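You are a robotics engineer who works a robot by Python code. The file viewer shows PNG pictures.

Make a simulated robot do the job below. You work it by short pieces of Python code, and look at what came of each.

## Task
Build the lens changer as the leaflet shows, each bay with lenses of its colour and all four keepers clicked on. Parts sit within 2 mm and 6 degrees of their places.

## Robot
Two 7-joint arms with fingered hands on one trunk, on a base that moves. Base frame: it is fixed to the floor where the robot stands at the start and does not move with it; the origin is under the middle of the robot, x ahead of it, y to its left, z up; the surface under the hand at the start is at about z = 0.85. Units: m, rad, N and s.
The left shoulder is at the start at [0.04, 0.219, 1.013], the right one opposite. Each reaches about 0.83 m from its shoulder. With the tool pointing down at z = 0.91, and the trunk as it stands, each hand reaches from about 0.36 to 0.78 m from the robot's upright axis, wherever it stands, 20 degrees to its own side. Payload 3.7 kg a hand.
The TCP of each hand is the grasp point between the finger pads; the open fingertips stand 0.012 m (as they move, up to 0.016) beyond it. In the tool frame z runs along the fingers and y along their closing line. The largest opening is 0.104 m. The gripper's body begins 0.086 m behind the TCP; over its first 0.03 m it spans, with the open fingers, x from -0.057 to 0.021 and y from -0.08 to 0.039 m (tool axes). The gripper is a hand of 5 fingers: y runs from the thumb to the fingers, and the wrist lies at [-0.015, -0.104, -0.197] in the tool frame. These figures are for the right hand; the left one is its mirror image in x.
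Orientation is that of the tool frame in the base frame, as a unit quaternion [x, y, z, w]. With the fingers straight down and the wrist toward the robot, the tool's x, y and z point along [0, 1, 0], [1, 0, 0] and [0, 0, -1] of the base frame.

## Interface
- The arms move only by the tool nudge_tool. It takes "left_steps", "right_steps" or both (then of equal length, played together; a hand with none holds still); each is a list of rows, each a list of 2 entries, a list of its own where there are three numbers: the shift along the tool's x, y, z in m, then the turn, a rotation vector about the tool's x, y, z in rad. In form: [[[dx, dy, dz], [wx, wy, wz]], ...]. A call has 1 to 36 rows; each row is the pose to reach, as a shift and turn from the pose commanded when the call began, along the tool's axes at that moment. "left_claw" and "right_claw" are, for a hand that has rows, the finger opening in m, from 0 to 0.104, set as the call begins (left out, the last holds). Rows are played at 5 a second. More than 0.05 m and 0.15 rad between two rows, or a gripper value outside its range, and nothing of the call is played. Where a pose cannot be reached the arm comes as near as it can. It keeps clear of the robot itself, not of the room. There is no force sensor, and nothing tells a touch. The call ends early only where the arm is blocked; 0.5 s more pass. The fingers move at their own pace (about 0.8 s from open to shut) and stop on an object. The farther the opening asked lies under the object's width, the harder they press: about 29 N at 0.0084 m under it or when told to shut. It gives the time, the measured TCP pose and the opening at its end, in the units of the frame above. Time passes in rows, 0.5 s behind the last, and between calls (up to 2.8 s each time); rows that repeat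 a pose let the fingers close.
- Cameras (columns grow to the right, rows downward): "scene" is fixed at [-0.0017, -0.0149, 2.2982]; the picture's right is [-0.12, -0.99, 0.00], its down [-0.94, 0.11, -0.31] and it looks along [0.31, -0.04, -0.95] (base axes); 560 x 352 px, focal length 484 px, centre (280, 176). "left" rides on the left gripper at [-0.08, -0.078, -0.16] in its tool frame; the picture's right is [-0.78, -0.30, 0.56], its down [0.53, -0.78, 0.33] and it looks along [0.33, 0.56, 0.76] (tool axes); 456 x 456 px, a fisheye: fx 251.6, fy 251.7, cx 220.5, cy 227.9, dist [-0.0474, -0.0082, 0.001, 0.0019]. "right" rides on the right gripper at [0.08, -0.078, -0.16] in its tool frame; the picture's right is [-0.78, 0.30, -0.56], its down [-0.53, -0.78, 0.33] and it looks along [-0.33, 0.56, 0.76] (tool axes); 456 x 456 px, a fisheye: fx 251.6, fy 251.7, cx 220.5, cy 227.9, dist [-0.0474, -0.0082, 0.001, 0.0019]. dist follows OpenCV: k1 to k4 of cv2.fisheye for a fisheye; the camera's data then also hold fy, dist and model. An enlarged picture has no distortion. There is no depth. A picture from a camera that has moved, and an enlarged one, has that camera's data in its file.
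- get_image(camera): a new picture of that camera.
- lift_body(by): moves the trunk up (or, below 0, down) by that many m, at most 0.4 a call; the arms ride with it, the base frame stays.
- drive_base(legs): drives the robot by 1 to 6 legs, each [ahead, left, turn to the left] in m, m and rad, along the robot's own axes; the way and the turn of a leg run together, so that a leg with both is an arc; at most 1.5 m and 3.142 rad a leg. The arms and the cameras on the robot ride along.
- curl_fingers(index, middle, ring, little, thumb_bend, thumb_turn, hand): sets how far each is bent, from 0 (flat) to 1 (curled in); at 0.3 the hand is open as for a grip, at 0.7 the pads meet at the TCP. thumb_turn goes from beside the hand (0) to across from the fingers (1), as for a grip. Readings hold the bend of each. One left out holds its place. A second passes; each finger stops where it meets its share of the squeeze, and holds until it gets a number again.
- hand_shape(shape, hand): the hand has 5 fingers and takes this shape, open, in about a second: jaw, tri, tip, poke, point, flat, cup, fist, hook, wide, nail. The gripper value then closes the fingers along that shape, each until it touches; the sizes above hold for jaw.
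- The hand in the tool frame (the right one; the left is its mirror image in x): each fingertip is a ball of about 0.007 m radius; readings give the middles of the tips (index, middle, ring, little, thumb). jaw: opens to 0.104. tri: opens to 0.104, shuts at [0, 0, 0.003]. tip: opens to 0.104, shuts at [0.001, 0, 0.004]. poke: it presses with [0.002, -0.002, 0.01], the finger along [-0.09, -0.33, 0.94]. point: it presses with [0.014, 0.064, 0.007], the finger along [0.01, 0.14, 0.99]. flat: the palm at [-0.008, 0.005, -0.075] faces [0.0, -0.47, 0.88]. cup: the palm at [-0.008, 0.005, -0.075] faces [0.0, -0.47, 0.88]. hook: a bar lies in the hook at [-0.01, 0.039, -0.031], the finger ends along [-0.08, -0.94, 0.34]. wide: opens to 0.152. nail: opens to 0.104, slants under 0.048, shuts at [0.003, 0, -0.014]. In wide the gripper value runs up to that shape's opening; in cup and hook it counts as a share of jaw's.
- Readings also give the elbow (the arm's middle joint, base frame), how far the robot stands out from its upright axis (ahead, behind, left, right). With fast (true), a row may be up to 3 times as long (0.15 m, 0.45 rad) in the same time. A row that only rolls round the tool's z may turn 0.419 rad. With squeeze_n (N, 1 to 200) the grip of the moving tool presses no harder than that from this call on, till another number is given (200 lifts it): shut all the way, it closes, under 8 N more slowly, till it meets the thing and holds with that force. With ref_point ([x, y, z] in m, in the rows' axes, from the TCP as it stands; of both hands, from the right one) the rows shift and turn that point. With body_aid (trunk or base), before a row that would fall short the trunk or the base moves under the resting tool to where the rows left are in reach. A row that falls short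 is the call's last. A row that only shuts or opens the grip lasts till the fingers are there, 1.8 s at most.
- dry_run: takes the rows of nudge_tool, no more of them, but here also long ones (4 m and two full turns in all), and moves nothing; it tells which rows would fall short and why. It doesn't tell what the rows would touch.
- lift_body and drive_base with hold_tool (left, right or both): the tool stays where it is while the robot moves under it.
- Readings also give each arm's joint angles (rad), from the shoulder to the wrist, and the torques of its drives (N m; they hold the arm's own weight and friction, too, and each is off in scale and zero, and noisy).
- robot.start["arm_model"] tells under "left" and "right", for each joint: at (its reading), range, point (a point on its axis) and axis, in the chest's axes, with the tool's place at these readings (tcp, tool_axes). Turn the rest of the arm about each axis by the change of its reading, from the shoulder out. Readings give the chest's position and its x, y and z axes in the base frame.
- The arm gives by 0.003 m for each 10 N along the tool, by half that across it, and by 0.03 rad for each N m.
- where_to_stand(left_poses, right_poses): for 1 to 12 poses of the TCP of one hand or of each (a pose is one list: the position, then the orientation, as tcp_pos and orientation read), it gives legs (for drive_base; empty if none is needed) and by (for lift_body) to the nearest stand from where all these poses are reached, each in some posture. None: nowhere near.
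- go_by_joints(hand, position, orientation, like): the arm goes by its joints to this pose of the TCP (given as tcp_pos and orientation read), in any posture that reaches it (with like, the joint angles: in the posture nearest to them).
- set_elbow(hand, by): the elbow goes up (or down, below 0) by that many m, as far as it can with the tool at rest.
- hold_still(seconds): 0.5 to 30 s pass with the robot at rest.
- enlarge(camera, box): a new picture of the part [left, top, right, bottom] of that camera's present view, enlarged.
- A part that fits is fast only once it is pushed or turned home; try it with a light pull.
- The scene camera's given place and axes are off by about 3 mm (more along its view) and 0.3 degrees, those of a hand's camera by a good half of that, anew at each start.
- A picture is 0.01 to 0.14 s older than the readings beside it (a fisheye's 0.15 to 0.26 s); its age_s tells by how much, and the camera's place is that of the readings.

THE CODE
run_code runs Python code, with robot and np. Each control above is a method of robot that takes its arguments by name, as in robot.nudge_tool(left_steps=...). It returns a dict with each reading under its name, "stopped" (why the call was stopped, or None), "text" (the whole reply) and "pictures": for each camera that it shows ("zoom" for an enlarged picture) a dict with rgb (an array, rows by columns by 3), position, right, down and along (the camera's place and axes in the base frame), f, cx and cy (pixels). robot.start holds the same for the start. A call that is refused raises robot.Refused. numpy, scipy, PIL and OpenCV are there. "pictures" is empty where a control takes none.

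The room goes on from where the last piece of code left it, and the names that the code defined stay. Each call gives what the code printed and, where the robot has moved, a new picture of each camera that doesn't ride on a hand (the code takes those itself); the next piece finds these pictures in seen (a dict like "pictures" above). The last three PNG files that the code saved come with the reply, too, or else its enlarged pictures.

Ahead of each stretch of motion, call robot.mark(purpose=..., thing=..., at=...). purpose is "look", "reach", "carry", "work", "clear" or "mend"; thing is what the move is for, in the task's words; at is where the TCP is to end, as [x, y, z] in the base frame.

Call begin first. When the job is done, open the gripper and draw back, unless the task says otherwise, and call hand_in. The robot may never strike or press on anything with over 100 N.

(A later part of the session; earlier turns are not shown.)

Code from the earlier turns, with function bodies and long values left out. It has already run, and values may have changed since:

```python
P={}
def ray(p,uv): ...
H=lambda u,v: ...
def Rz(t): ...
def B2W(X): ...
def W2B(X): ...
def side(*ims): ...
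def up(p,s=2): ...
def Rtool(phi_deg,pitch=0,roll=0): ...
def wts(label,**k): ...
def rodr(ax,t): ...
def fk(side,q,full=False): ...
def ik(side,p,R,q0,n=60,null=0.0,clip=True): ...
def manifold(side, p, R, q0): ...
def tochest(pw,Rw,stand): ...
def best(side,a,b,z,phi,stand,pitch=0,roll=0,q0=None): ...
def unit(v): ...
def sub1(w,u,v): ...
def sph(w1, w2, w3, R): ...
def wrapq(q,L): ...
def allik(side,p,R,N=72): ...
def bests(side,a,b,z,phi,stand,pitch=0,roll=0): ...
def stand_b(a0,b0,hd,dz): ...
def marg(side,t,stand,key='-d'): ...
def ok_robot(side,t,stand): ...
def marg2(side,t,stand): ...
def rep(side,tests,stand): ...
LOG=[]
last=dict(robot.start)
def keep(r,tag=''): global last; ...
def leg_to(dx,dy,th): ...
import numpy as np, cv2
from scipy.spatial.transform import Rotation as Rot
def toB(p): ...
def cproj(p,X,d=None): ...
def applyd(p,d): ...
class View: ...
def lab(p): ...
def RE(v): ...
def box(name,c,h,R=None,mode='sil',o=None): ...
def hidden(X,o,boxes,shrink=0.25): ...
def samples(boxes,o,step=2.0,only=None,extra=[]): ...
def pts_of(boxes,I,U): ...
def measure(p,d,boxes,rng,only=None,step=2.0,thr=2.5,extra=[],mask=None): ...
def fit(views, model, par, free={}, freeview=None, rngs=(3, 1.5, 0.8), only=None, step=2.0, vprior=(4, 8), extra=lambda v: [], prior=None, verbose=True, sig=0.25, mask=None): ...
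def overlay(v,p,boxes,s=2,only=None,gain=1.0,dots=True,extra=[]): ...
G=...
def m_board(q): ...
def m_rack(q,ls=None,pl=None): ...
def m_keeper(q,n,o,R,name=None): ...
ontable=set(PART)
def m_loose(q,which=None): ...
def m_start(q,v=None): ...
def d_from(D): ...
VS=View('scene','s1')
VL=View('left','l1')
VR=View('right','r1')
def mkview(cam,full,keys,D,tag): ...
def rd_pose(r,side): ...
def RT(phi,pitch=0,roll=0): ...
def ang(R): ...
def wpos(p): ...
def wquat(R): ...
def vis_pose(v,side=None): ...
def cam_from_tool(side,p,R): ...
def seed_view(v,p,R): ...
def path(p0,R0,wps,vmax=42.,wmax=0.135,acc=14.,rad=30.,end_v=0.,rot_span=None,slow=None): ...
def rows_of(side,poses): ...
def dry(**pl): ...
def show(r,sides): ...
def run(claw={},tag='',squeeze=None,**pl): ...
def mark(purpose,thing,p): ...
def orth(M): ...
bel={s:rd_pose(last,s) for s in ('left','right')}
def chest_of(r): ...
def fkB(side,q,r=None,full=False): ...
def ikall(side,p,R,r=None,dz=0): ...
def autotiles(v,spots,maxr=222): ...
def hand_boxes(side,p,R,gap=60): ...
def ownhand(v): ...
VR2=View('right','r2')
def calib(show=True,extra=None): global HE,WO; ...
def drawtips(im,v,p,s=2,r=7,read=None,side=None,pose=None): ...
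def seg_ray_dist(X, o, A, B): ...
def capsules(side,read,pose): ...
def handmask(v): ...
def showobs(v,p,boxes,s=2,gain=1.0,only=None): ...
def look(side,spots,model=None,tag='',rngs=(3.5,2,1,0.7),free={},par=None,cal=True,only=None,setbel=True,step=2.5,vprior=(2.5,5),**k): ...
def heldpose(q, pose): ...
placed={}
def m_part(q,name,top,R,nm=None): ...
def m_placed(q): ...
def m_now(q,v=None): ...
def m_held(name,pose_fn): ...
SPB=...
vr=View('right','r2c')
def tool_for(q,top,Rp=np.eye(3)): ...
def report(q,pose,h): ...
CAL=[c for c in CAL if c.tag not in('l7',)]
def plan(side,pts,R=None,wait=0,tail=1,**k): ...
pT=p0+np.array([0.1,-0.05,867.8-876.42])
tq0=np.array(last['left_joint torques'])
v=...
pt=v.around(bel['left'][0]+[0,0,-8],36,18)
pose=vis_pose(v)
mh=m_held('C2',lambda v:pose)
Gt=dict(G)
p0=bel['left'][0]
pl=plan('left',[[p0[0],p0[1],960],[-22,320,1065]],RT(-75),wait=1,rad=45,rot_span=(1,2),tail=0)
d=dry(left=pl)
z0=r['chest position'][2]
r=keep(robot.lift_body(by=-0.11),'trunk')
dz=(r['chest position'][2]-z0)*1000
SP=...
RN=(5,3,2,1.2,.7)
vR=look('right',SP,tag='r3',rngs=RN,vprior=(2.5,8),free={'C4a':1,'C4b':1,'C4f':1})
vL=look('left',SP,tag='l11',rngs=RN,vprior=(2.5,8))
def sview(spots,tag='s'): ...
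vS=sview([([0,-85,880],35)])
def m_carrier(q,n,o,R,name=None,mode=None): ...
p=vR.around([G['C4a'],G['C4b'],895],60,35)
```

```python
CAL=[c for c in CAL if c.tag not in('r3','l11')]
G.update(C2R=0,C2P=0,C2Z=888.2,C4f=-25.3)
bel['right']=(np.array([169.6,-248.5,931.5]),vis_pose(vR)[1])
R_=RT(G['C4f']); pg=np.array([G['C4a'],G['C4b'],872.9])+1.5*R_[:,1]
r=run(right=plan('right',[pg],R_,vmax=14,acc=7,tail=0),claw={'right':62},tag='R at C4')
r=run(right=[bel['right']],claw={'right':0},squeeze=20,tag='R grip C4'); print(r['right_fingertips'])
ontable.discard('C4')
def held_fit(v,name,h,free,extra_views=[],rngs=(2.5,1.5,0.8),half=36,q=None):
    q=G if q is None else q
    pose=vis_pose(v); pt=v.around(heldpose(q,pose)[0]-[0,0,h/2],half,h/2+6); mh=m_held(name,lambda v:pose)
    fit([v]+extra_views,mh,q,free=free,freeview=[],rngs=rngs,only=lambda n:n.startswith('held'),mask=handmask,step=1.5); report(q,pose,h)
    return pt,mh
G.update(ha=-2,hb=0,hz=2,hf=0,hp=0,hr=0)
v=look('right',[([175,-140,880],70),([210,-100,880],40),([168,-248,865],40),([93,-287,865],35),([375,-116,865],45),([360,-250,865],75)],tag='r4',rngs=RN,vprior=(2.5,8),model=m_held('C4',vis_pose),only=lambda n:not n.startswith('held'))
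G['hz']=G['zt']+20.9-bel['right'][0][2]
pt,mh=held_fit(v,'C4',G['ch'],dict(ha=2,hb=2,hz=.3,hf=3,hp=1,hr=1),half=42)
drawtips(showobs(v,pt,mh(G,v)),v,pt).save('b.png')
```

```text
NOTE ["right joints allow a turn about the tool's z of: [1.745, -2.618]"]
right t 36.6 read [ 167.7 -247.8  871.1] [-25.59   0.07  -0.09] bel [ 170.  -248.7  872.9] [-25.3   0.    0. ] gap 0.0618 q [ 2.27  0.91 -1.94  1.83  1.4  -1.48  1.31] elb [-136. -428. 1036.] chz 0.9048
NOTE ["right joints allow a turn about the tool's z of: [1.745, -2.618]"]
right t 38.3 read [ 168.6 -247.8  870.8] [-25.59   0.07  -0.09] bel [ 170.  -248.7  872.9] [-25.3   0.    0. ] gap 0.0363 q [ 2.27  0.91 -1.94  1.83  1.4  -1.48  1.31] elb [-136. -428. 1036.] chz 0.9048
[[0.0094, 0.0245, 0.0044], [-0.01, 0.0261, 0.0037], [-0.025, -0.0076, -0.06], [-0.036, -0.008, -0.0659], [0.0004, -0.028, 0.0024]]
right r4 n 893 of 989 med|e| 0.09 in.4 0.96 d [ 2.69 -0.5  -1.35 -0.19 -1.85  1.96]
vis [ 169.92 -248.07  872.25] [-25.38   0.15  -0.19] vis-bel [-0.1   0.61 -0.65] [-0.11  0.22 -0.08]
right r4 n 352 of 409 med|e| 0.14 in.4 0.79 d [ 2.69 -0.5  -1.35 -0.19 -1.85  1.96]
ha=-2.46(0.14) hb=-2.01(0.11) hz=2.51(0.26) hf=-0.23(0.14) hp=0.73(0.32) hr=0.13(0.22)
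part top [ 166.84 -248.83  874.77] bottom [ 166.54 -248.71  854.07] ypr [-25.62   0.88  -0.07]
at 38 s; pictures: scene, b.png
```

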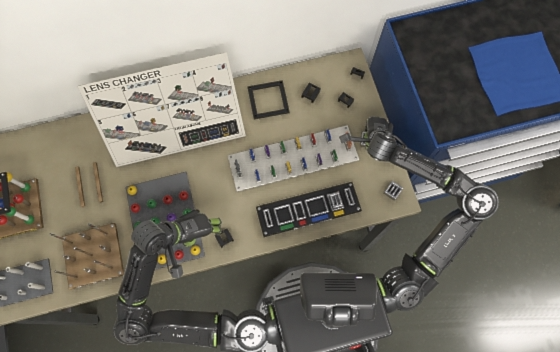

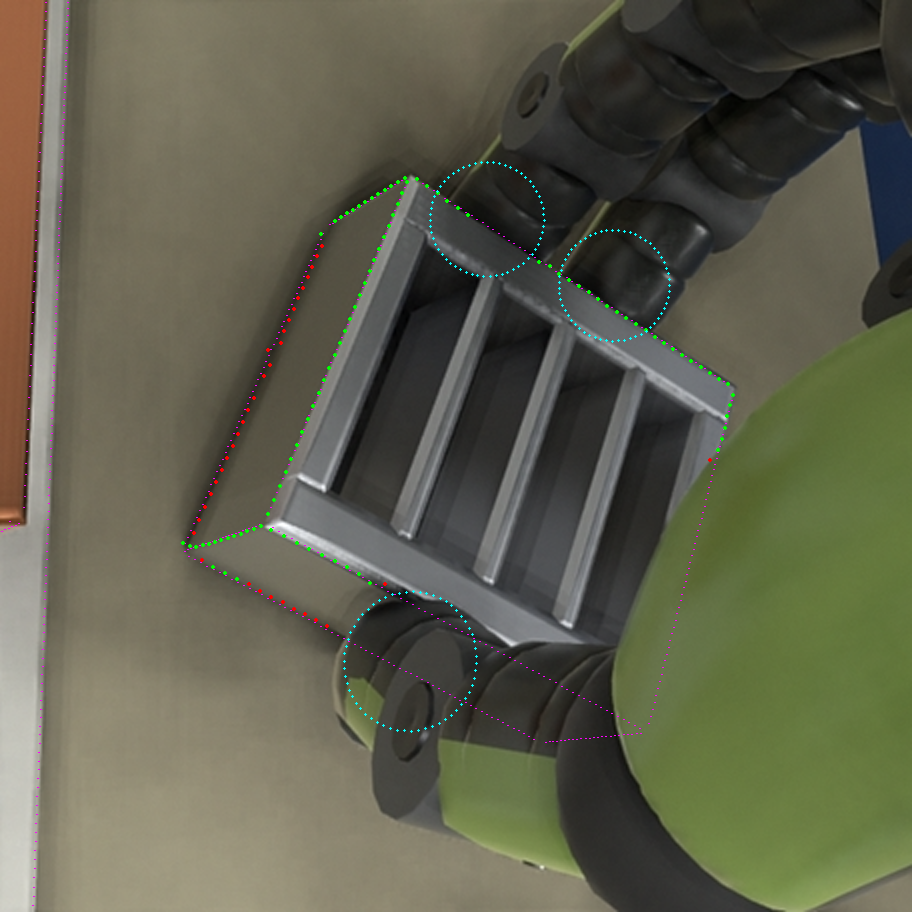

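```python
def carry_to(side,top,zc,Rp=np.eye(3),rad=40,wait=0,vmax=42,q=None,zlow=None):
    p0,R0_=bel[side]; pT,RTt=tool_for(G if q is None else q,top,Rp)
    def slow(Pd,S): return np.minimum(8+0.9*S,5+0.75*(S[-1]-S))
    return plan(side,[[p0[0],p0[1],zc],[pT[0],pT[1],zc],pT],RTt,rad=rad,rot_span=(1,2),wait=wait,vmax=vmax,slow=slow)
def spots_bay(b):
    return [([0,b+45,875],45),([0,b-10,875],45),([0,b+100,875],45),([150,b+20,880],55),([150,b+110,880],55)]
mark('carry','four-slot carrier',[0,G['b4'],885])
pl=carry_to('right',[0,G['b4'],879+G['ch']],948); print(len(pl))
d=dry(right=pl); assert d['text'].startswith('every')
r=run(right=pl,tag='R over bay4')
v=look('right',spots_bay(G['b4']),tag='r5',rngs=RN,vprior=(2.5,8),model=m_held('C4',vis_pose),only=lambda n:not n.startswith('held'))
report(G,bel['right'],G['ch'])
def leftview(spots,tag='lw',model=None):
    v=View('left',tag); seed_view(v,*bel['left']); v.others=['right']; autotiles(v,spots+[([0,110,875],45),([140,50,880],50),([140,-100,880],55),([-21,268,865],35)])
    fit([v],model or m_now,G,rngs=(3,1.5,.8),mask=handmask,only=lambda n:not n.startswith('held'),vprior=(2,4),step=3); return v
vl=leftview([([0,G['b4'],885],40)],model=m_held('C4',lambda v:bel['right']))
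pt,mh=held_fit(v,'C4',G['ch'],dict(ha=1,hb=1,hz=.5,hf=1,hp=1,hr=1),half=42,extra_views=[vl])
showobs(v,pt,mh(G,v)).save('b.png'); showobs(vl,vl.tiles[0],mh(G,vl)).save('a.png')
```

```text
16
dry: every row is in reach
right fingertips at the last pose, as now bent (base frame): [[0.371, -0.148, 0.893], [0.375, -0.166, 0.893], [0.343, -0.186, 0.956], [0.344, -0.197, 0.962], [0.32, -0.164, 0.893]]
NOTE ["right joints allow a turn about the tool's z of: [2.094, -4.189]"]
right t 42.4 read [  1.2 -23.3 896.7] [ 0.01 -1.21 -0.17] bel [  2.5 -22.5 897.2] [ 0.24 -0.73 -0.13] gap 0.036 q [ 2.44  0.53 -1.67  2.22  1.71 -1.47  1.67] elb [-116. -335. 1119.] chz 0.9022
right r5 n 1245 of 1273 med|e| 0.09 in.4 0.98 d [ 3.71  2.29 -1.25  0.33  1.27  0.85]
vis [  3.28 -21.12 897.87] [ 0.17 -1.08 -0.25] vis-bel [0.79 1.36 0.66] [-0.12 -0.34 -0.06]
part top [  0.77 -23.12 900.35] bottom [  0.9  -23.17 879.65] ypr [-0.06 -0.34 -0.12]
left lw n 969 of 1014 med|e| 0.08 in.4 0.95 d [-0.97  0.62  2.43 -3.47 -2.13  2.66]
right r5 n 405 of 429 med|e| 0.08 in.4 0.97 d [ 3.71  2.29 -1.25  0.33  1.27  0.85]
left lw n 160 of 167 med|e| 0.11 in.4 0.97 d [-0.97  0.62  2.43 -3.47 -2.13  2.66]
ha=-2.27(0.06) hb=-1.71(0.05) hz=2.26(0.08) hf=0.58(0.10) hp=0.20(0.19) hr=-0.14(0.12)
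part top [  0.97 -22.82 900.1 ] bottom [  1.28 -22.96 879.4 ] ypr [ 0.75 -0.87 -0.4 ]
at 42 s; pictures: scene, b.png, a.png
```

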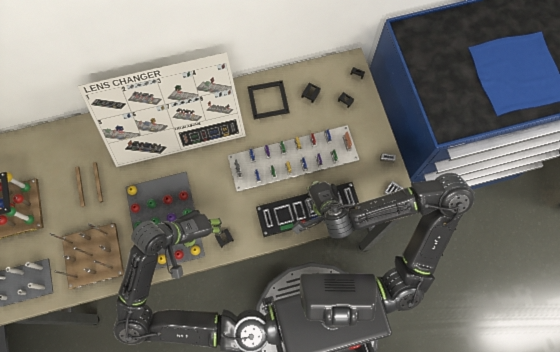

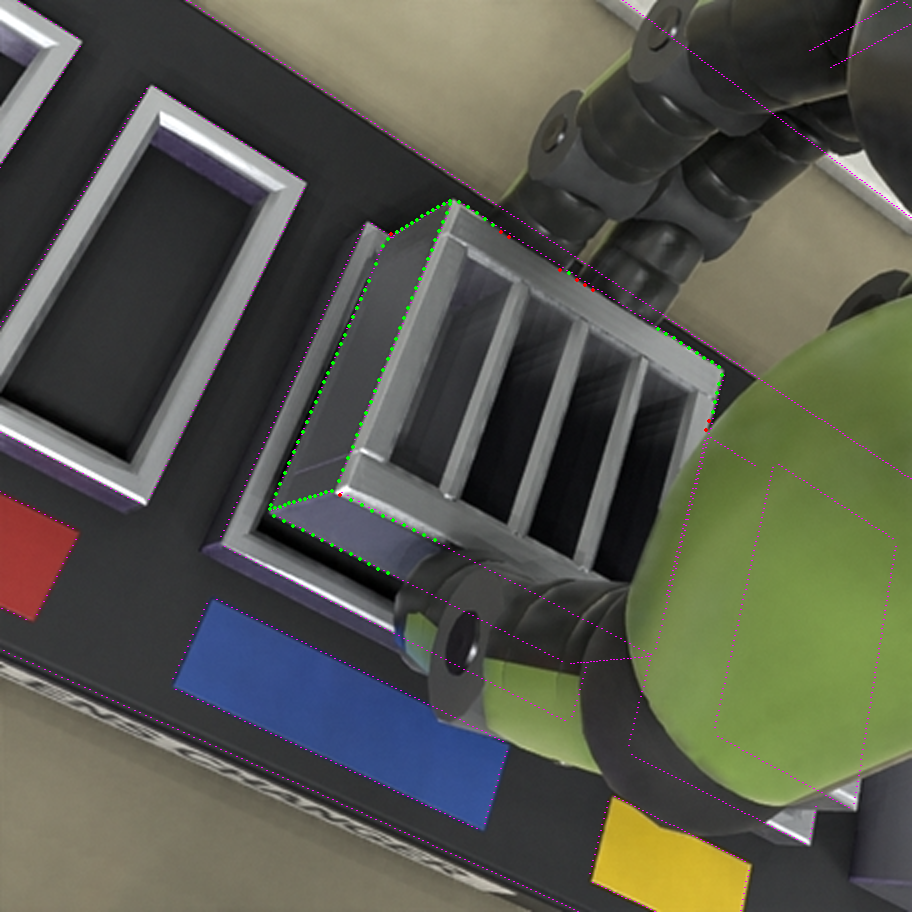

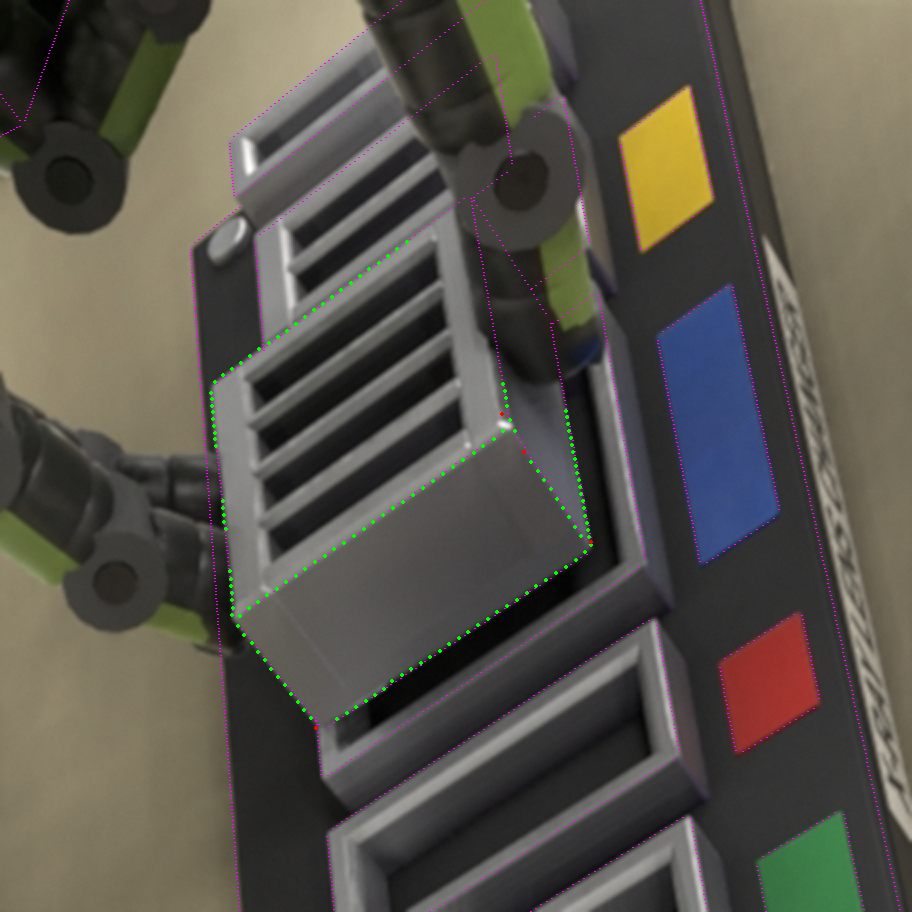

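```python
def insert(side,top_rim,top_end,Rp=np.eye(3),v1=2.5,v2=3.0,tail=1,q=None):
    q=G if q is None else q
    p0,R0_=bel[side]; p1,R1=tool_for(q,top_rim,Rp); p2,_=tool_for(q,top_end,Rp)
    n1=max(2,int(np.ceil(np.linalg.norm(p1-p0)/v1))); rv=Rot.from_matrix(R1@R0_.T).as_rotvec(); P_=[]
    for i in range(1,n1+1):
        u=i/n1; w=min(1,u*n1/max(1,n1-0.5)); w=1-(1-w)**1.5
        pp=p0+(p1-p0)*np.array([w,w,u]); P_.append((pp,Rot.from_rotvec(rv*w).as_matrix()@R0_))
    n2=max(2,int(np.ceil(np.linalg.norm(p2-p1)/v2))+1); u=np.linspace(0,1,n2+1)[1:]; u=0.5*u+0.5*(3*u*u-2*u**3)
    P_+=[(p1+(p2-p1)*x,R1) for x in u]
    return P_+[P_[-1]]*tail
pl=insert('right',[0,G['b4'],876.6+G['ch']],[0,G['b4'],868.0+G['ch']]); print(len(pl))
r=run(right=pl,tag='R seat bay4')
v=look('right',spots_bay(G['b4']),tag='r6',rngs=RN,vprior=(2.5,8),model=m_held('C4',vis_pose),only=lambda n:not n.startswith('held'))
report(G,bel['right'],G['ch'])
vl=leftview([([0,G['b4'],882],40)],model=m_held('C4',lambda v:bel['right']))
pt,mh=held_fit(v,'C4',G['ch'],dict(ha=1,hb=1,hz=2,hf=1,hp=2,hr=2),half=42,extra_views=[vl])
side(showobs(v,pt,mh(G,v),1),showobs(vl,vl.tiles[0],mh(G,vl),1)).save('a.png')
```

```text
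7
NOTE ["right joints allow a turn about the tool's z of: [2.094, -4.189]"]
right t 43.8 read [  0.8 -24.2 886.5] [-0.48 -0.36  0.46] bel [  2.3 -22.8 886.5] [-0.58 -0.2   0.14] gap 0.0357 q [ 2.42  0.54 -1.68  2.24  1.7  -1.45  1.7 ] elb [-115. -333. 1116.] chz 0.9022
right r6 n 1281 of 1315 med|e| 0.10 in.4 0.97 d [4.79 0.52 1.32 0.23 0.24 1.35]
vis [  2.73 -23.74 888.55] [-0.37 -0.23  0.44] vis-bel [ 0.43 -0.94  2.1 ] [ 0.3  -0.03  0.21]
part top [  0.43 -25.45 890.79] bottom [  0.45 -25.34 870.09] ypr [ 0.21 -0.03  0.3 ]
left lw n 969 of 1022 med|e| 0.08 in.4 0.96 d [-0.77  0.43  2.34 -3.78 -1.56  2.88]
right r6 n 244 of 275 med|e| 0.07 in.4 0.98 d [4.79 0.52 1.32 0.23 0.24 1.35]
left lw n 101 of 106 med|e| 0.15 in.4 0.88 d [-0.77  0.43  2.34 -3.78 -1.56  2.88]
ha=-2.20(0.08) hb=-1.61(0.07) hz=1.73(0.10) hf=0.24(0.13) hp=0.31(0.24) hr=-0.06(0.15)
part top [  0.51 -25.35 890.26] bottom [  0.48 -25.21 869.56] ypr [-0.13  0.08  0.38]
at 44 s; pictures: scene, a.png
```

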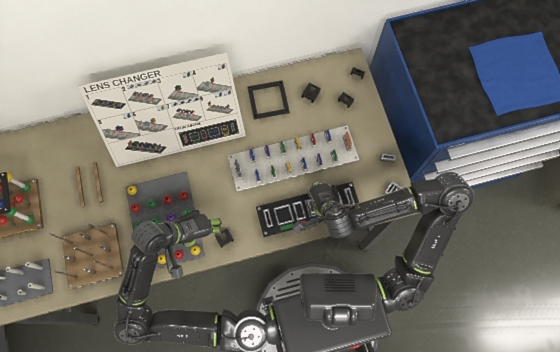

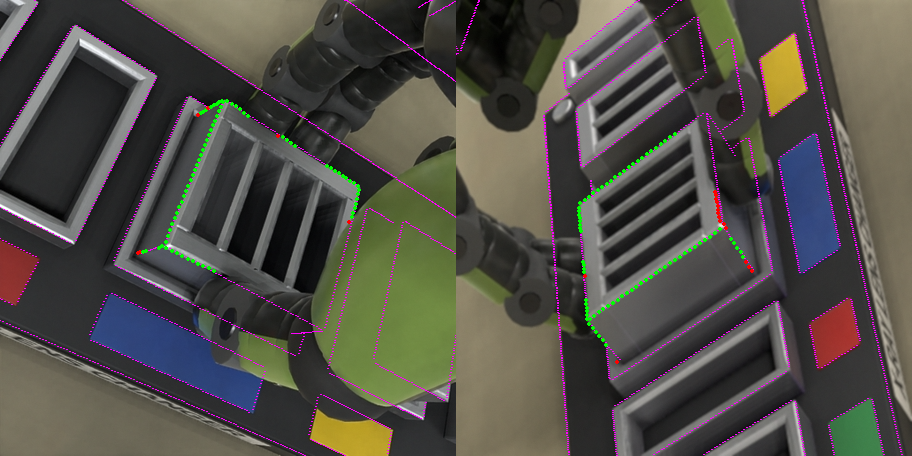

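```python
tq0=np.array(last['right_joint torques']); print(tq0, LOG[-2]['right_joint torques'])
p0=bel['right'][0]
r=run(right=plan('right',[p0+[-0.3,0.5,-2.2]],vmax=2,acc=2),tag='R seat2 bay4'); print(r['right_joint torques'],r['right_fingertips'])
v=look('right',spots_bay(G['b4']),tag='r7',rngs=RN,vprior=(2.5,8),model=m_held('C4',vis_pose),only=lambda n:not n.startswith('held'))
vl=leftview([([0,G['b4'],882],40)],model=m_held('C4',lambda v:bel['right']))
pt,mh=held_fit(v,'C4',G['ch'],dict(ha=1,hb=1,hz=2,hf=1,hp=2,hr=2),half=42,extra_views=[vl])
side(showobs(v,pt,mh(G,v),1),showobs(vl,vl.tiles[0],mh(G,vl),1)).save('a.png')
```

```text
[10.32 -0.82  4.63 -4.29 -0.83 -0.11 -0.12] [10.25, -0.6, 4.63, -4.53, -0.79, 0.0, -0.06]
NOTE ["right joints allow a turn about the tool's z of: [2.094, -4.189]"]
right t 44.5 read [  1.2 -23.5 884.7] [-0.48 -0.27  0.39] bel [  2.4 -23.2 886.3] [-0.37 -0.23  0.44] gap 0.0361 q [ 2.42  0.54 -1.68  2.24  1.7  -1.45  1.7 ] elb [-113. -330. 1116.] chz 0.9022
[9.55, -1.62, 4.25, -3.92, -0.44, 0.14, -0.08] [[0.0094, 0.0245, 0.0044], [-0.0077, 0.0241, 0.0035], [-0.0247, -0.0039, -0.065], [-0.0373, -0.0054, -0.0712], [0.0004, -0.0283, 0.0033]]
right r7 n 1256 of 1281 med|e| 0.10 in.4 0.96 d [ 4.7   0.85 -0.58 -1.29 -0.34  1.28]
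vis [  2.64 -23.42 886.46] [-0.35 -0.26  0.46] vis-bel [ 0.21 -0.18  0.11] [ 0.02 -0.03  0.02]
left lw n 973 of 1024 med|e| 0.08 in.4 0.96 d [-0.72  0.65  2.33 -3.96 -1.46  2.96]
right r7 n 232 of 256 med|e| 0.08 in.4 0.99 d [ 4.7   0.85 -0.58 -1.29 -0.34  1.28]
left lw n 98 of 103 med|e| 0.10 in.4 0.90 d [-0.72  0.65  2.33 -3.96 -1.46  2.96]
ha=-2.11(0.07) hb=-1.61(0.07) hz=1.79(0.10) hf=0.10(0.11) hp=0.57(0.24) hr=-1.07(0.15)
part top [  0.51 -25.03 888.22] bottom [  0.4  -25.25 867.53] ypr [-0.25  0.31 -0.61]
at 45 s; pictures: scene, a.png
```

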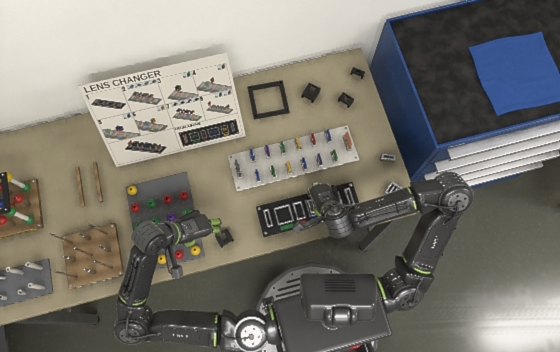

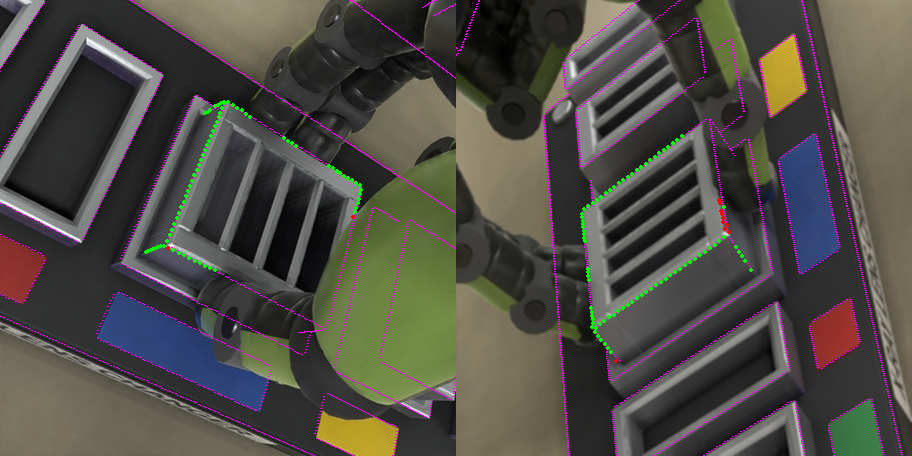

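```python
placed['C4']=1; G.update(C4A=0.5,C4B=-25.0,C4Z=888.2,C4F=0)
def reach_to(side,pT,R,zc,wait=1,rad=40,tail=1,vmax=42):
    p0,R0_=bel[side]
    def slow(Pd,S): return np.minimum(10+0.9*S,6+0.75*(S[-1]-S))
    return plan(side,[[p0[0],p0[1],zc],[pT[0],pT[1],zc],pT],R,rad=rad,rot_span=(1,2),wait=wait,slow=slow,tail=tail,vmax=vmax)
R_=RT(G['C3f']); pg=np.array([G['C3a'],G['C3b'],872.9])+1.5*R_[:,1]
mark('reach','three-slot carrier',pg)
pl=reach_to('right',pg+[0,0,22],R_,935); print(len(pl))
d=dry(right=pl+[(pg,R_)]); assert d['text'].startswith('every')
r=run(right=pl,claw={'right':62},tag='R hover C3')
v=look('right',[([0,-125,875],35),([0,-85,875],35),([-13,-268,865],40),([93,-287,865],35),([150,-170,880],55)],tag='r8',rngs=RN,vprior=(2.5,8))
p=v.around([G['C3a'],G['C3b'],880],45,25); drawtips(overlay(v,p,m_now(G)),v,p).save('b.png'); overlay(v,v.full,m_now(G),1).save('a.png')
```

```text
16
dry: every row is in reach
right fingertips at the last pose, as now bent (base frame): [[0.39, -0.418, 0.865], [0.379, -0.43, 0.865], [0.346, -0.422, 0.935], [0.337, -0.43, 0.94], [0.346, -0.387, 0.866]]
NOTE ["right joints allow a turn about the tool's z of: [1.396, -4.538]"]
right t 49.0 read [ -15.3 -270.9  892.8] [-51.66  -0.17  -0.2 ] bel [ -12.1 -269.   894.9] [-51.35   0.     0.  ] gap 0.062 q [ 2.63  1.09 -1.95  2.32  1.7  -1.97  1.92] elb [-215. -463. 1044.] chz 0.9024
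right r8 n 595 of 686 med|e| 0.09 in.4 0.89 d [ 3.   -2.43 -0.44 -2.24  0.29  1.8 ]
vis [ -13.57 -271.05  894.36] [-51.48  -0.11  -0.31] vis-bel [-1.45 -2.02 -0.54] [-0.28  0.17 -0.13]
at 49 s; pictures: scene, b.png, a.png
```

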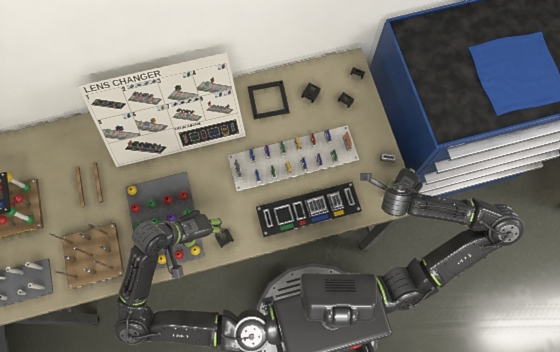

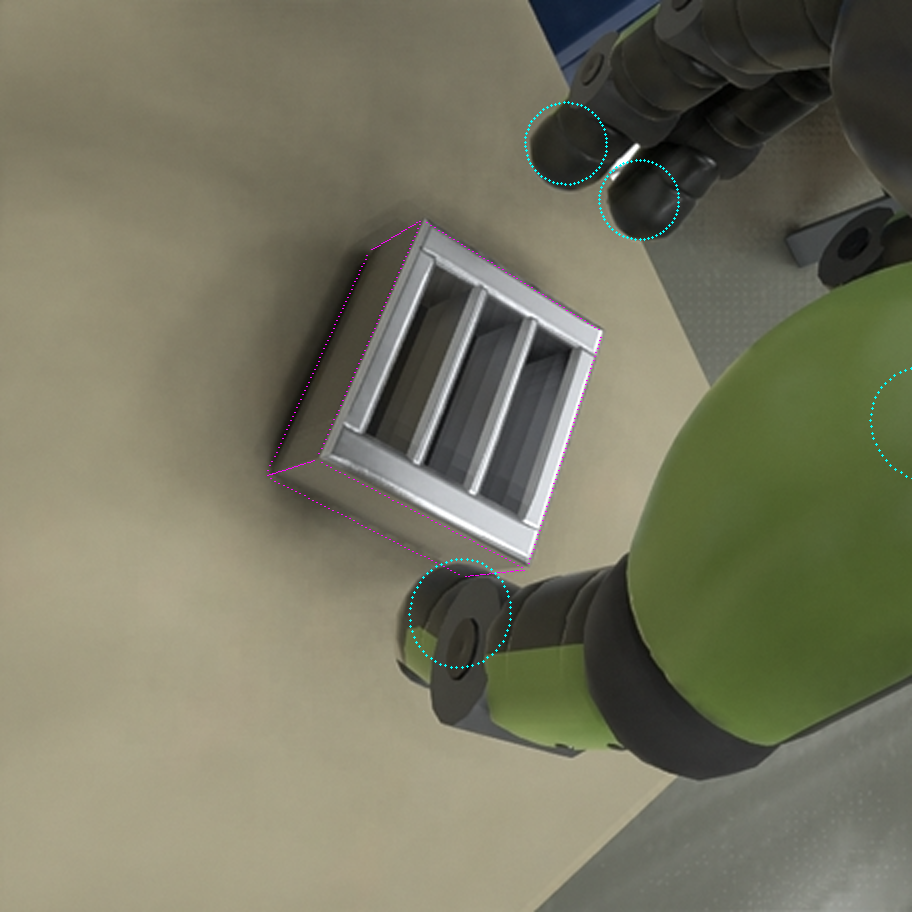

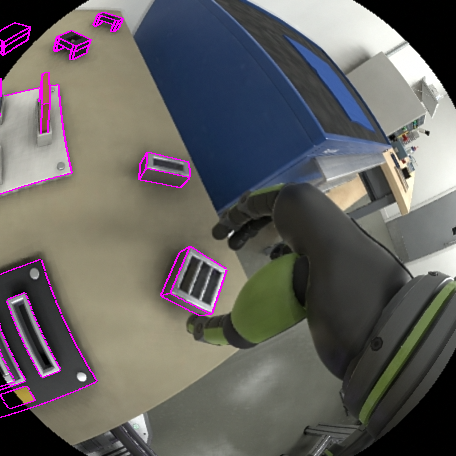

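```python
r=run(right=plan('right',[pg],vmax=9,acc=6,tail=0),tag='R at C3')
r=run(right=[bel['right']],claw={'right':0},squeeze=20,tag='R grip C3'); print(r['right_fingertips'])
ontable.discard('C3')
G.update(ha=-2,hb=-1,hz=2,hf=0,hp=0,hr=0)
notheld=lambda n:not n.startswith('held')
v=look('right',[([0,-125,875],35),([0,-85,875],35),([93,-287,865],35),([150,-170,880],55)],tag='r9',rngs=RN,vprior=(2.5,8),model=m_held('C3',vis_pose),only=notheld)
G['hz']=G['zt']+20.8-bel['right'][0][2]
pt,mh=held_fit(v,'C3',G['ch'],dict(ha=2,hb=2,hz=.5,hf=3,hp=1,hr=1),half=40)
assert 0.033<r['right_finger_gap']<0.04 and abs(G['hb'])<4
mark('carry','three-slot carrier',[0,G['b3'],885])
pl=carry_to('right',[0,G['b3'],879+G['ch']],935); print(len(pl))
d=dry(right=pl); assert d['text'].startswith('every')
r=run(right=pl,tag='R over bay3')
def spots_bay(b):
    return [([0,b+45,875],45),([0,b-10,875],45),([0,min(b+100,135),875],45),([150,b+20,880],55),([150,min(b+110,170),880],55)]
v=look('right',spots_bay(G['b3']),tag='r10',rngs=RN,vprior=(2.5,8),model=m_held('C3',vis_pose),only=notheld)
report(G,bel['right'],G['ch'])
vl=leftview([([0,G['b3'],885],40)],model=m_held('C3',lambda v:bel['right']))
pt,mh=held_fit(v,'C3',G['ch'],dict(ha=1,hb=1,hz=1,hf=1,hp=1,hr=1),half=42,extra_views=[vl])
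side(showobs(v,pt,mh(G,v),1),showobs(vl,vl.tiles[0],mh(G,vl),1)).save('a.png')
```

```text
NOTE ["right joints allow a turn about the tool's z of: [1.396, -4.538]"]
right t 50.0 read [ -13.2 -267.7  869.9] [-51.66  -0.17  -0.2 ] bel [ -12.1 -269.   872.9] [-51.48  -0.11  -0.31] gap 0.062 q [ 2.59  1.09 -1.97  2.37  1.66 -1.94  1.97] elb [-210. -461. 1038.] chz 0.9024
NOTE ["right joints allow a turn about the tool's z of: [1.396, -4.538]"]
right t 52.4 read [ -12.2 -267.4  871.4] [-51.66  -0.17  -0.2 ] bel [ -12.1 -269.   872.9] [-51.48  -0.11  -0.31] gap 0.0358 q [ 2.59  1.09 -1.97  2.37  1.66 -1.93  1.97] elb [-210. -461. 1040.] chz 0.9025
[[0.0091, 0.0253, 0.0042], [-0.0078, 0.0257, 0.0038], [-0.025, -0.006, -0.064], [-0.0361, -0.0063, -0.0684], [-0.0011, -0.0282, 0.0016]]
right r9 n 513 of 576 med|e| 0.10 in.4 0.92 d [ 2.15 -2.85 -1.37  0.19  0.02 -0.6 ]
vis [ -12.86 -268.34  871.88] [-51.45  -0.1   -0.21] vis-bel [-0.75  0.69 -1.02] [ 0.07 -0.07  0.03]
right r9 n 138 of 141 med|e| 0.15 in.4 0.87 d [ 2.15 -2.85 -1.37  0.19  0.02 -0.6 ]
ha=-2.47(0.21) hb=-0.42(0.17) hz=1.76(0.38) hf=1.02(0.26) hp=0.81(0.49) hr=-0.03(0.31)
part top [ -14.73 -266.66  873.63] bottom [ -14.96 -266.52  852.94] ypr [-50.43   0.72  -0.24]
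16
dry: every row is in reach
right fingertips at the last pose, as now bent (base frame): [[0.358, -0.046, 0.893], [0.361, -0.063, 0.893], [0.33, -0.084, 0.961], [0.331, -0.095, 0.966], [0.306, -0.063, 0.894]]
NOTE ["right joints allow a turn about the tool's z of: [1.571, -3.665]"]
right t 56.7 read [  2.6  80.9 897.1] [-1.53 -0.68  0.45] bel [  2.5  79.4 898. ] [-1.02 -0.81  0.04] gap 0.0359 q [ 2.43  0.18 -1.66  1.96  1.74 -1.46  1.79] elb [ -94. -225. 1145.] chz 0.9026
right r10 n 725 of 736 med|e| 0.09 in.4 0.98 d [ 4.59  0.83 -0.62 -1.69  1.78  1.3 ]
vis [  5.52  83.33 898.77] [-1.33 -0.56  0.34] vis-bel [3.01 3.89 0.79] [ 0.3   0.25 -0.31]
part top [  3.02  82.96 900.5 ] bottom [  2.93  83.07 879.8 ] ypr [-0.3   0.25  0.3 ]
left lw n 734 of 777 med|e| 0.10 in.4 0.93 d [-1.    0.63  2.02 -3.69 -1.98  2.78]
right r10 n 485 of 492 med|e| 0.04 in.4 1.00 d [ 4.59  0.83 -0.62 -1.69  1.78  1.3 ]
left lw n 284 of 288 med|e| 0.10 in.4 0.93 d [-1.    0.63  2.02 -3.69 -1.98  2.78]
ha=-2.26(0.05) hb=0.05(0.05) hz=1.78(0.07) hf=0.40(0.10) hp=0.12(0.17) hr=-0.19(0.11)
part top [  3.24  83.42 900.53] bottom [  3.4   83.47 879.83] ypr [-0.93 -0.45  0.15]
at 57 s; pictures: scene, a.png
```

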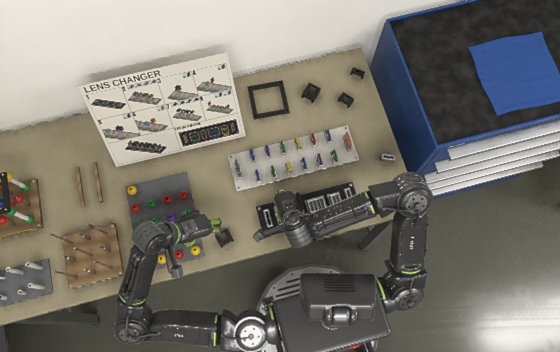

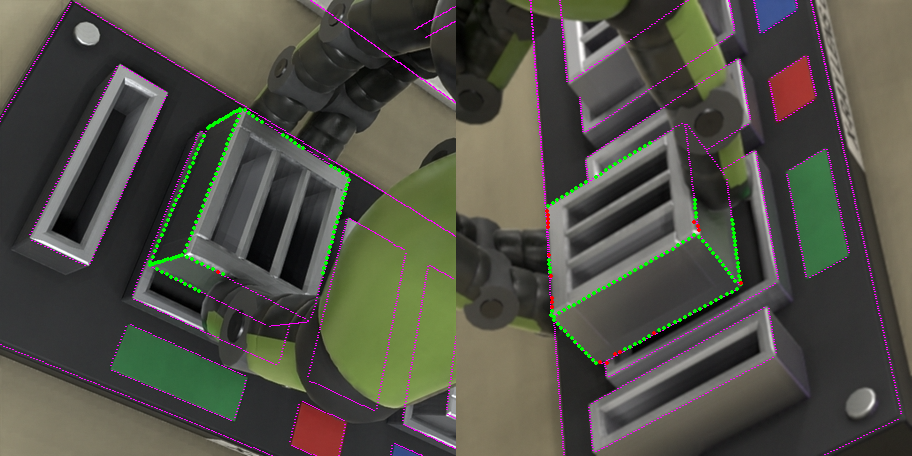

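```python
act={s:bel[s] for s in bel}
def look(side,spots,model=None,tag='',rngs=RN,free={},par=None,cal=True,only=notheld,step=2.5,vprior=(2.5,8),blend=0.35,**k):
    v=View(side,tag); seed_view(v,*bel[side]); autotiles(v,spots)
    fit([v],model or m_now,G if par is None else par,free=free,rngs=rngs,step=step,mask=handmask,only=only,vprior=vprior,**k)
    p,R=vis_pose(v); rv=Rot.from_matrix(R@bel[side][1].T).as_rotvec(); print('vis',p.round(2),ang(R),'vis-bel',(p-bel[side][0]).round(2),(rv*57.3).round(2))
    if cal: CAL.append(v)
    act[side]=(p,R); bel[side]=(p,Rot.from_rotvec(rv*blend).as_matrix()@bel[side][1])
    return v
def nudge_part(side,dpos,drot=None,about=None):
    # shift (and turn about a point) of the actual tool, as a commanded pose
    p,R=bel[side]; D=np.eye(3) if drot is None else drot
    if about is not None: p=about+D@(p-about)
    return p+np.array(dpos,float),D@R
def measure_held(side,name,h,b,tag,free=dict(ha=1,hb=1,hz=1,hf=1,hp=1,hr=1),half=42,stereo=True,zc=885):
    v=look(side,spots_bay(b),tag=tag,model=m_held(name,vis_pose))
    ev=[leftview([([0,b,zc],half)],model=m_held(name,lambda v:act[side]))] if stereo else []
    pt,mh=held_fit(v,name,h,free,half=half,extra_views=ev)
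    side_(showobs(v,pt,mh(G,v),1),*[showobs(e,e.tiles[0],mh(G,e),1) for e in ev]).save('a.png')
    top,Rp=heldpose(G,act[side]); return v,top,top-Rp@[0,0,h],Rp
side_=side
top,Rp=heldpose(G,act['right']); bot=top-Rp@[0,0,G['ch']]
pT,RTt=nudge_part('right',np.array([0,G['b3'],877])-bot,Rz(np.radians(0.9)),bot)
r=run(right=plan('right',[pT],RTt,vmax=3,acc=3),tag='R rim bay3')
v,top,bot,Rp=measure_held('right','C3',G['ch'],G['b3'],'r11')
```

```text
NOTE ["right joints allow a turn about the tool's z of: [1.745, -3.84]"]
right t 57.5 read [ -1.2  75.9 894.3] [-0.23 -0.66  0.12] bel [  2.1  79.  895.9] [-0.43 -0.56  0.34] gap 0.0359 q [ 2.43  0.19 -1.65  1.99  1.74 -1.45  1.79] elb [ -94. -230. 1140.] chz 0.9026
right r11 n 744 of 761 med|e| 0.10 in.4 0.97 d [ 5.24  0.67 -0.03 -0.67  3.35 -4.91]
vis [  2.03  77.83 896.31] [-0.35 -0.57  0.17] vis-bel [-0.09 -1.13  0.37] [-0.17 -0.01  0.08]
left lw n 780 of 826 med|e| 0.08 in.4 0.95 d [-0.85  0.46  2.39 -3.9  -1.75  2.75]
right r11 n 476 of 492 med|e| 0.07 in.4 0.99 d [ 5.24  0.67 -0.03 -0.67  3.35 -4.91]
left lw n 288 of 288 med|e| 0.14 in.4 0.91 d [-0.85  0.46  2.39 -3.9  -1.75  2.75]
ha=-2.22(0.05) hb=-0.05(0.05) hz=1.66(0.07) hf=0.38(0.11) hp=0.28(0.18) hr=-0.22(0.11)
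part top [ -0.21  77.79 897.95] bottom [ -0.1   77.77 877.25] ypr [ 0.03 -0.3  -0.06]
at 58 s; pictures: scene, a.png
```

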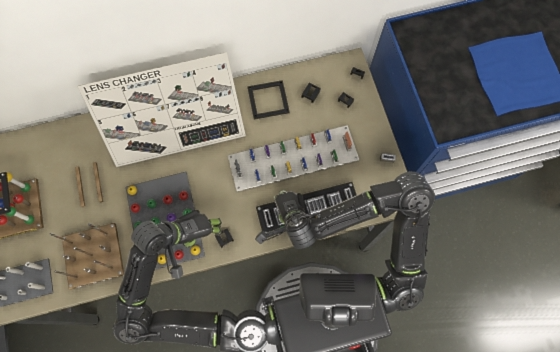

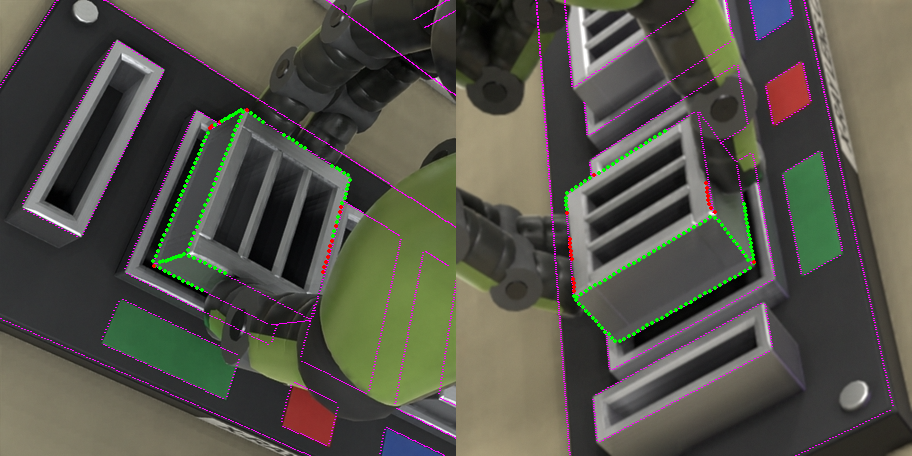

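```python
def go_in(side,bot,target,zrim,zend,v2=3.0,gain=1.0,tail=1):
    p0,R=bel[side]; d=(np.array(target[:2])-bot[:2])*gain
    p1=p0+np.r_[d,min(0,zrim-bot[2])]; p2=p0+np.r_[d,zend-bot[2]]
    n1=max(1,int(np.ceil(np.linalg.norm(p1-p0)/2.0))); P_=[(p0+(p1-p0)*np.array([min(1,1.3*i/n1)]*2+[i/n1]),R) for i in range(1,n1+1)]
    n2=max(2,int(np.ceil(np.linalg.norm(p2-p1)/v2))+1); u=np.linspace(0,1,n2+1)[1:]; u=0.5*u+0.5*(3*u*u-2*u**3)
    P_+=[(p1+(p2-p1)*x,R) for x in u]; return P_+[P_[-1]]*tail
r=run(right=go_in('right',bot,[0,G['b3']],876.4,867.4,gain=0.9),tag='R seat bay3')
v,top,bot,Rp=measure_held('right','C3',G['ch'],G['b3'],'r12',free=dict(ha=1,hb=1,hz=2,hf=1,hp=2,hr=2),zc=880)
```

```text
NOTE ["right joints allow a turn about the tool's z of: [1.745, -4.189]"]
right t 58.8 read [  0.8  76.9 884.4] [-0.23 -0.67  0.28] bel [  2.1  79.  886.5] [-0.41 -0.56  0.28] gap 0.0359 q [ 2.42  0.19 -1.66  2.01  1.72 -1.44  1.81] elb [ -90. -227. 1138.] chz 0.9026
right r12 n 740 of 760 med|e| 0.09 in.4 0.98 d [ 5.68  1.51  0.22 -1.9   3.55 -1.66]
vis [  1.64  78.29 888.73] [-0.19 -0.5   0.13] vis-bel [-0.48 -0.71  2.27] [-0.16  0.06  0.22]
left lw n 771 of 825 med|e| 0.08 in.4 0.94 d [-1.26  1.22  2.64 -3.49 -2.97  1.55]
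right r12 n 280 of 299 med|e| 0.05 in.4 0.92 d [ 5.68  1.51  0.22 -1.9   3.55 -1.66]
left lw n 169 of 172 med|e| 0.06 in.4 0.83 d [-1.26  1.22  2.64 -3.49 -2.97  1.55]
ha=-1.65(0.07) hb=-0.09(0.07) hz=0.92(0.09) hf=0.22(0.15) hp=-0.32(0.22) hr=-0.89(0.14)
part top [ -0.02  78.19 889.64] bottom [  0.28  77.92 868.94] ypr [ 0.03 -0.82 -0.77]
at 59 s; pictures: scene, a.png
```

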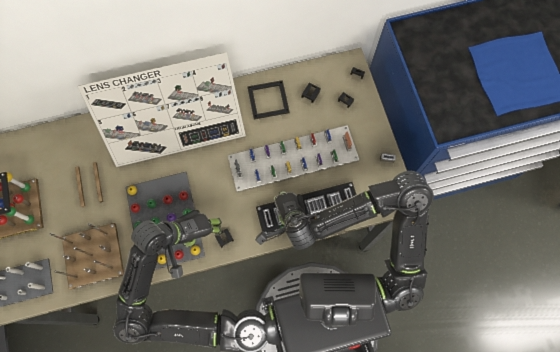

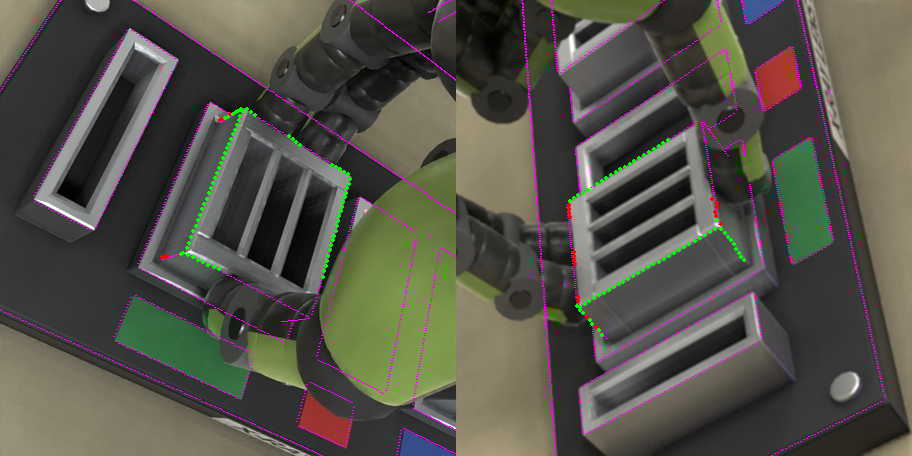

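```python
CAL=[c for c in CAL if c.tag not in('r12','r6','l5','l10')]
mark('clear','three-slot carrier',bel['right'][0]+[0,0,50])
r=run(right=[bel['right']],claw={'right':58},tag='R open bay3')
placed['C3']=1; G.update(C3A=0,C3B=78.5,C3Z=888.5,C3F=0,C3P=0,C3R=0,C4P=0,C4R=0)
v=look('right',spots_bay(G['b3']),tag='r13',only=lambda n:n[0]!='C')
vl=leftview([([0,G['b3'],882],40),([0,G['b4'],882],40)]); vS=sview([([0,-25,880],35)])
for n in ('C3','C4'): fit([v,vl,vS],m_now,G,free={n+k:s for k,s in zip('ABZFPR',(1,1,2,1,1,1))},freeview=[],only=lambda x:x==n,rngs=(1.5,.8),step=1.5,mask=handmask)
side_(showobs(v,v.tiles[1],m_now(G),1),overlay(vl,vl.tiles[0],m_now(G),1)).save('a.png')
```

```text
NOTE ["right joints allow a turn about the tool's z of: [1.745, -4.189]"]
right t 60.1 read [ -1.2  77.  884.6] [-0.23 -0.66  0.12] bel [  1.6  78.3 888.7] [-0.33 -0.54  0.23] gap 0.0585 q [ 2.42  0.19 -1.66  2.01  1.72 -1.44  1.81] elb [ -89. -229. 1137.] chz 0.9026
right r13 n 693 of 709 med|e| 0.08 in.4 0.97 d [ 5.03  1.15 -1.07 -1.09  3.16 -0.67]
vis [  0.98  78.13 886.23] [-0.18 -0.48  0.13] vis-bel [-0.66 -0.15 -2.51] [-0.1   0.06  0.15]
left lw n 917 of 985 med|e| 0.11 in.4 0.93 d [-0.58  1.46  3.32 -3.55 -1.24  1.59]
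right r13 n 240 of 242 med|e| 0.07 in.4 0.92 d [ 5.03  1.15 -1.07 -1.09  3.16 -0.67]
left lw n 248 of 251 med|e| 0.09 in.4 1.00 d [-0.58  1.46  3.32 -3.55 -1.24  1.59]
scene s n 0 of 0 med|e| 0.00 in.4 0.00 d [ 1.62 -0.38  6.59  5.55  4.84 -4.  ]
C3A=-0.10(0.06) C3B=78.49(0.08) C3Z=888.24(0.09) C3F=-0.29(0.15) C3P=0.37(0.16) C3R=-0.68(0.13)
right r13 n 0 of 0 med|e| 0.00 in.4 0.00 d [ 5.03  1.15 -1.07 -1.09  3.16 -0.67]
left lw n 37 of 70 med|e| 0.11 in.4 0.97 d [-0.58  1.46  3.32 -3.55 -1.24  1.59]
scene s n 95 of 122 med|e| 0.08 in.4 0.91 d [ 1.62 -0.38  6.59  5.55  4.84 -4.  ]
C4A=0.39(0.11) C4B=-25.68(0.10) C4Z=887.67(0.41) C4F=0.30(0.28) C4P=1.01(0.47) C4R=-0.33(0.88)
at 60 s; pictures: scene, a.png
```

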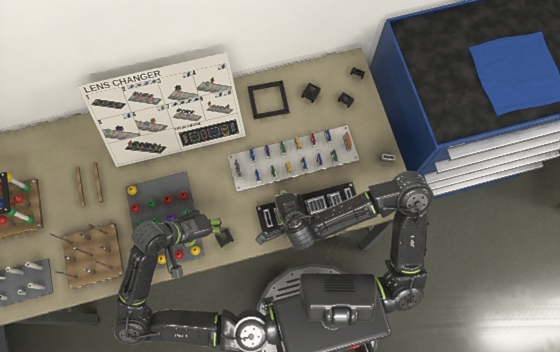

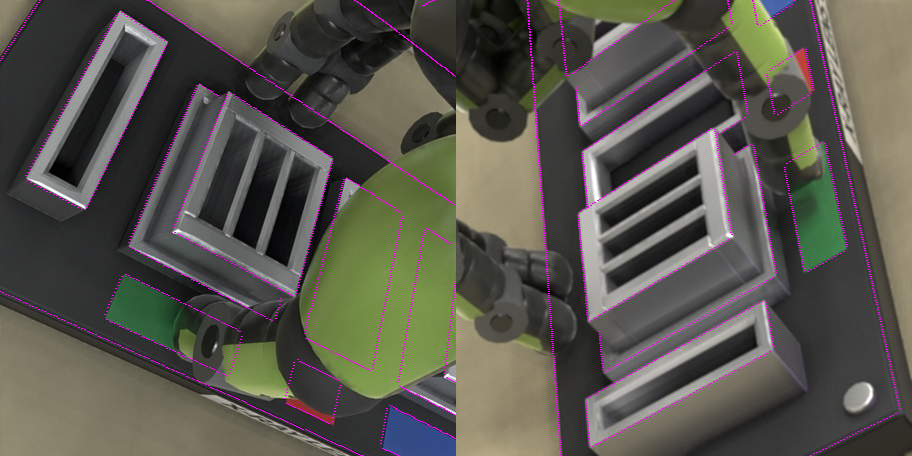

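```python
G.update(C3P=0,C3R=0,C4P=0,C4R=0,C4Z=888.2,C4B=-25.2)
def triB(obs):
    A=np.zeros((3,3)); b=np.zeros(3); L=[]
    for c,uv in obs:
        d=ray(c,uv); M=np.eye(3)-np.outer(d,d); A+=M; b+=M@c['position']; L.append((c['position'],d))
    X=np.linalg.solve(A,b); return X.round(1),[round(float(np.linalg.norm(np.cross(X-o,d))),1) for o,d in L]
print('near corner',triB([(applyd(toB(P['S_right']),VS.d),H(610,115)),(VR.cam_(),H(429,579)),(VR2.cam_(),H(585,738))]))
print('far corner',triB([(VR.cam_(),H(528,281)),(VR2.cam_(),H(511,217)),(VL.cam_(),H(646,53))]))
R_=RT(G['C1f']); pg=np.array([G['C1a'],G['C1b'],872.9])+1.0*R_[:,1]
pl=reach_to('right',pg+[0,0,42],R_,945,wait=0,tail=0); print(len(pl))
d=dry(right=pl+[(pg,R_)])
o=[x for x in ikall('right',pg,R_) if x[1][5]<0 and x[1][1]<1.57 and x[0]>0]
for m,q,E in o[::2]: print(round(m,2),q.round(2),fkB('right',q,full=True)[2][3].round(0))
```

```text
near corner (array([  56.9, -402.9,  973.9]), [2.0, 0.6, 1.5])
far corner (array([ 504.7, -400.1,  977.8]), [1.2, 1.4, 1.7])
16
dry: every row is in reach
right fingertips at the last pose, as now bent (base frame): [[0.476, -0.371, 0.867], [0.493, -0.377, 0.867], [0.497, -0.422, 0.929], [0.507, -0.426, 0.934], [0.464, -0.445, 0.868]]
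0.33 [ 2.49  1.17 -2.23  1.61  2.37 -1.31 -0.82] [-209. -471. 1008.]
0.6 [ 2.19  1.23 -1.83  1.61  2.23 -1.41 -0.73] [-197. -477.  974.]
0.49 [ 1.83  1.23 -1.36  1.61  2.11 -1.51 -0.65] [-182. -477.  941.]
0.38 [ 1.52  1.18 -0.95  1.61  1.99 -1.63 -0.59] [-166. -472.  910.]
0.26 [ 1.32  1.09 -0.64  1.61  1.88 -1.75 -0.54] [-147. -462.  881.]
0.13 [ 1.2   0.99 -0.41  1.61  1.78 -1.88 -0.51] [-127. -446.  856.]
0.0 [ 1.13  0.87 -0.23  1.61  1.67 -2.01 -0.49] [-106. -426.  835.]
0.09 [ 2.24 -0.27  1.88  1.61 -1.74 -1.92 -2.31] [ -53. -120. 1091.]
0.18 [ 2.35 -0.22  2.04  1.61 -1.85 -1.79 -2.28] [ -72. -133. 1118.]
0.24 [ 2.46 -0.16  2.18  1.61 -1.96 -1.67 -2.24] [ -93. -151. 1141.]
0.25 [ 2.55 -0.08  2.32  1.61 -2.07 -1.55 -2.18] [-114. -173. 1160.]
0.12 [ 2.64  0.01  2.45  1.61 -2.19 -1.44 -2.11] [-134. -199. 1174.]
0.03 [ 2.69  1.08 -2.54  1.61  2.52 -1.22 -0.92] [-217. -459. 1041.]
at 60 s; pictures: scene
```

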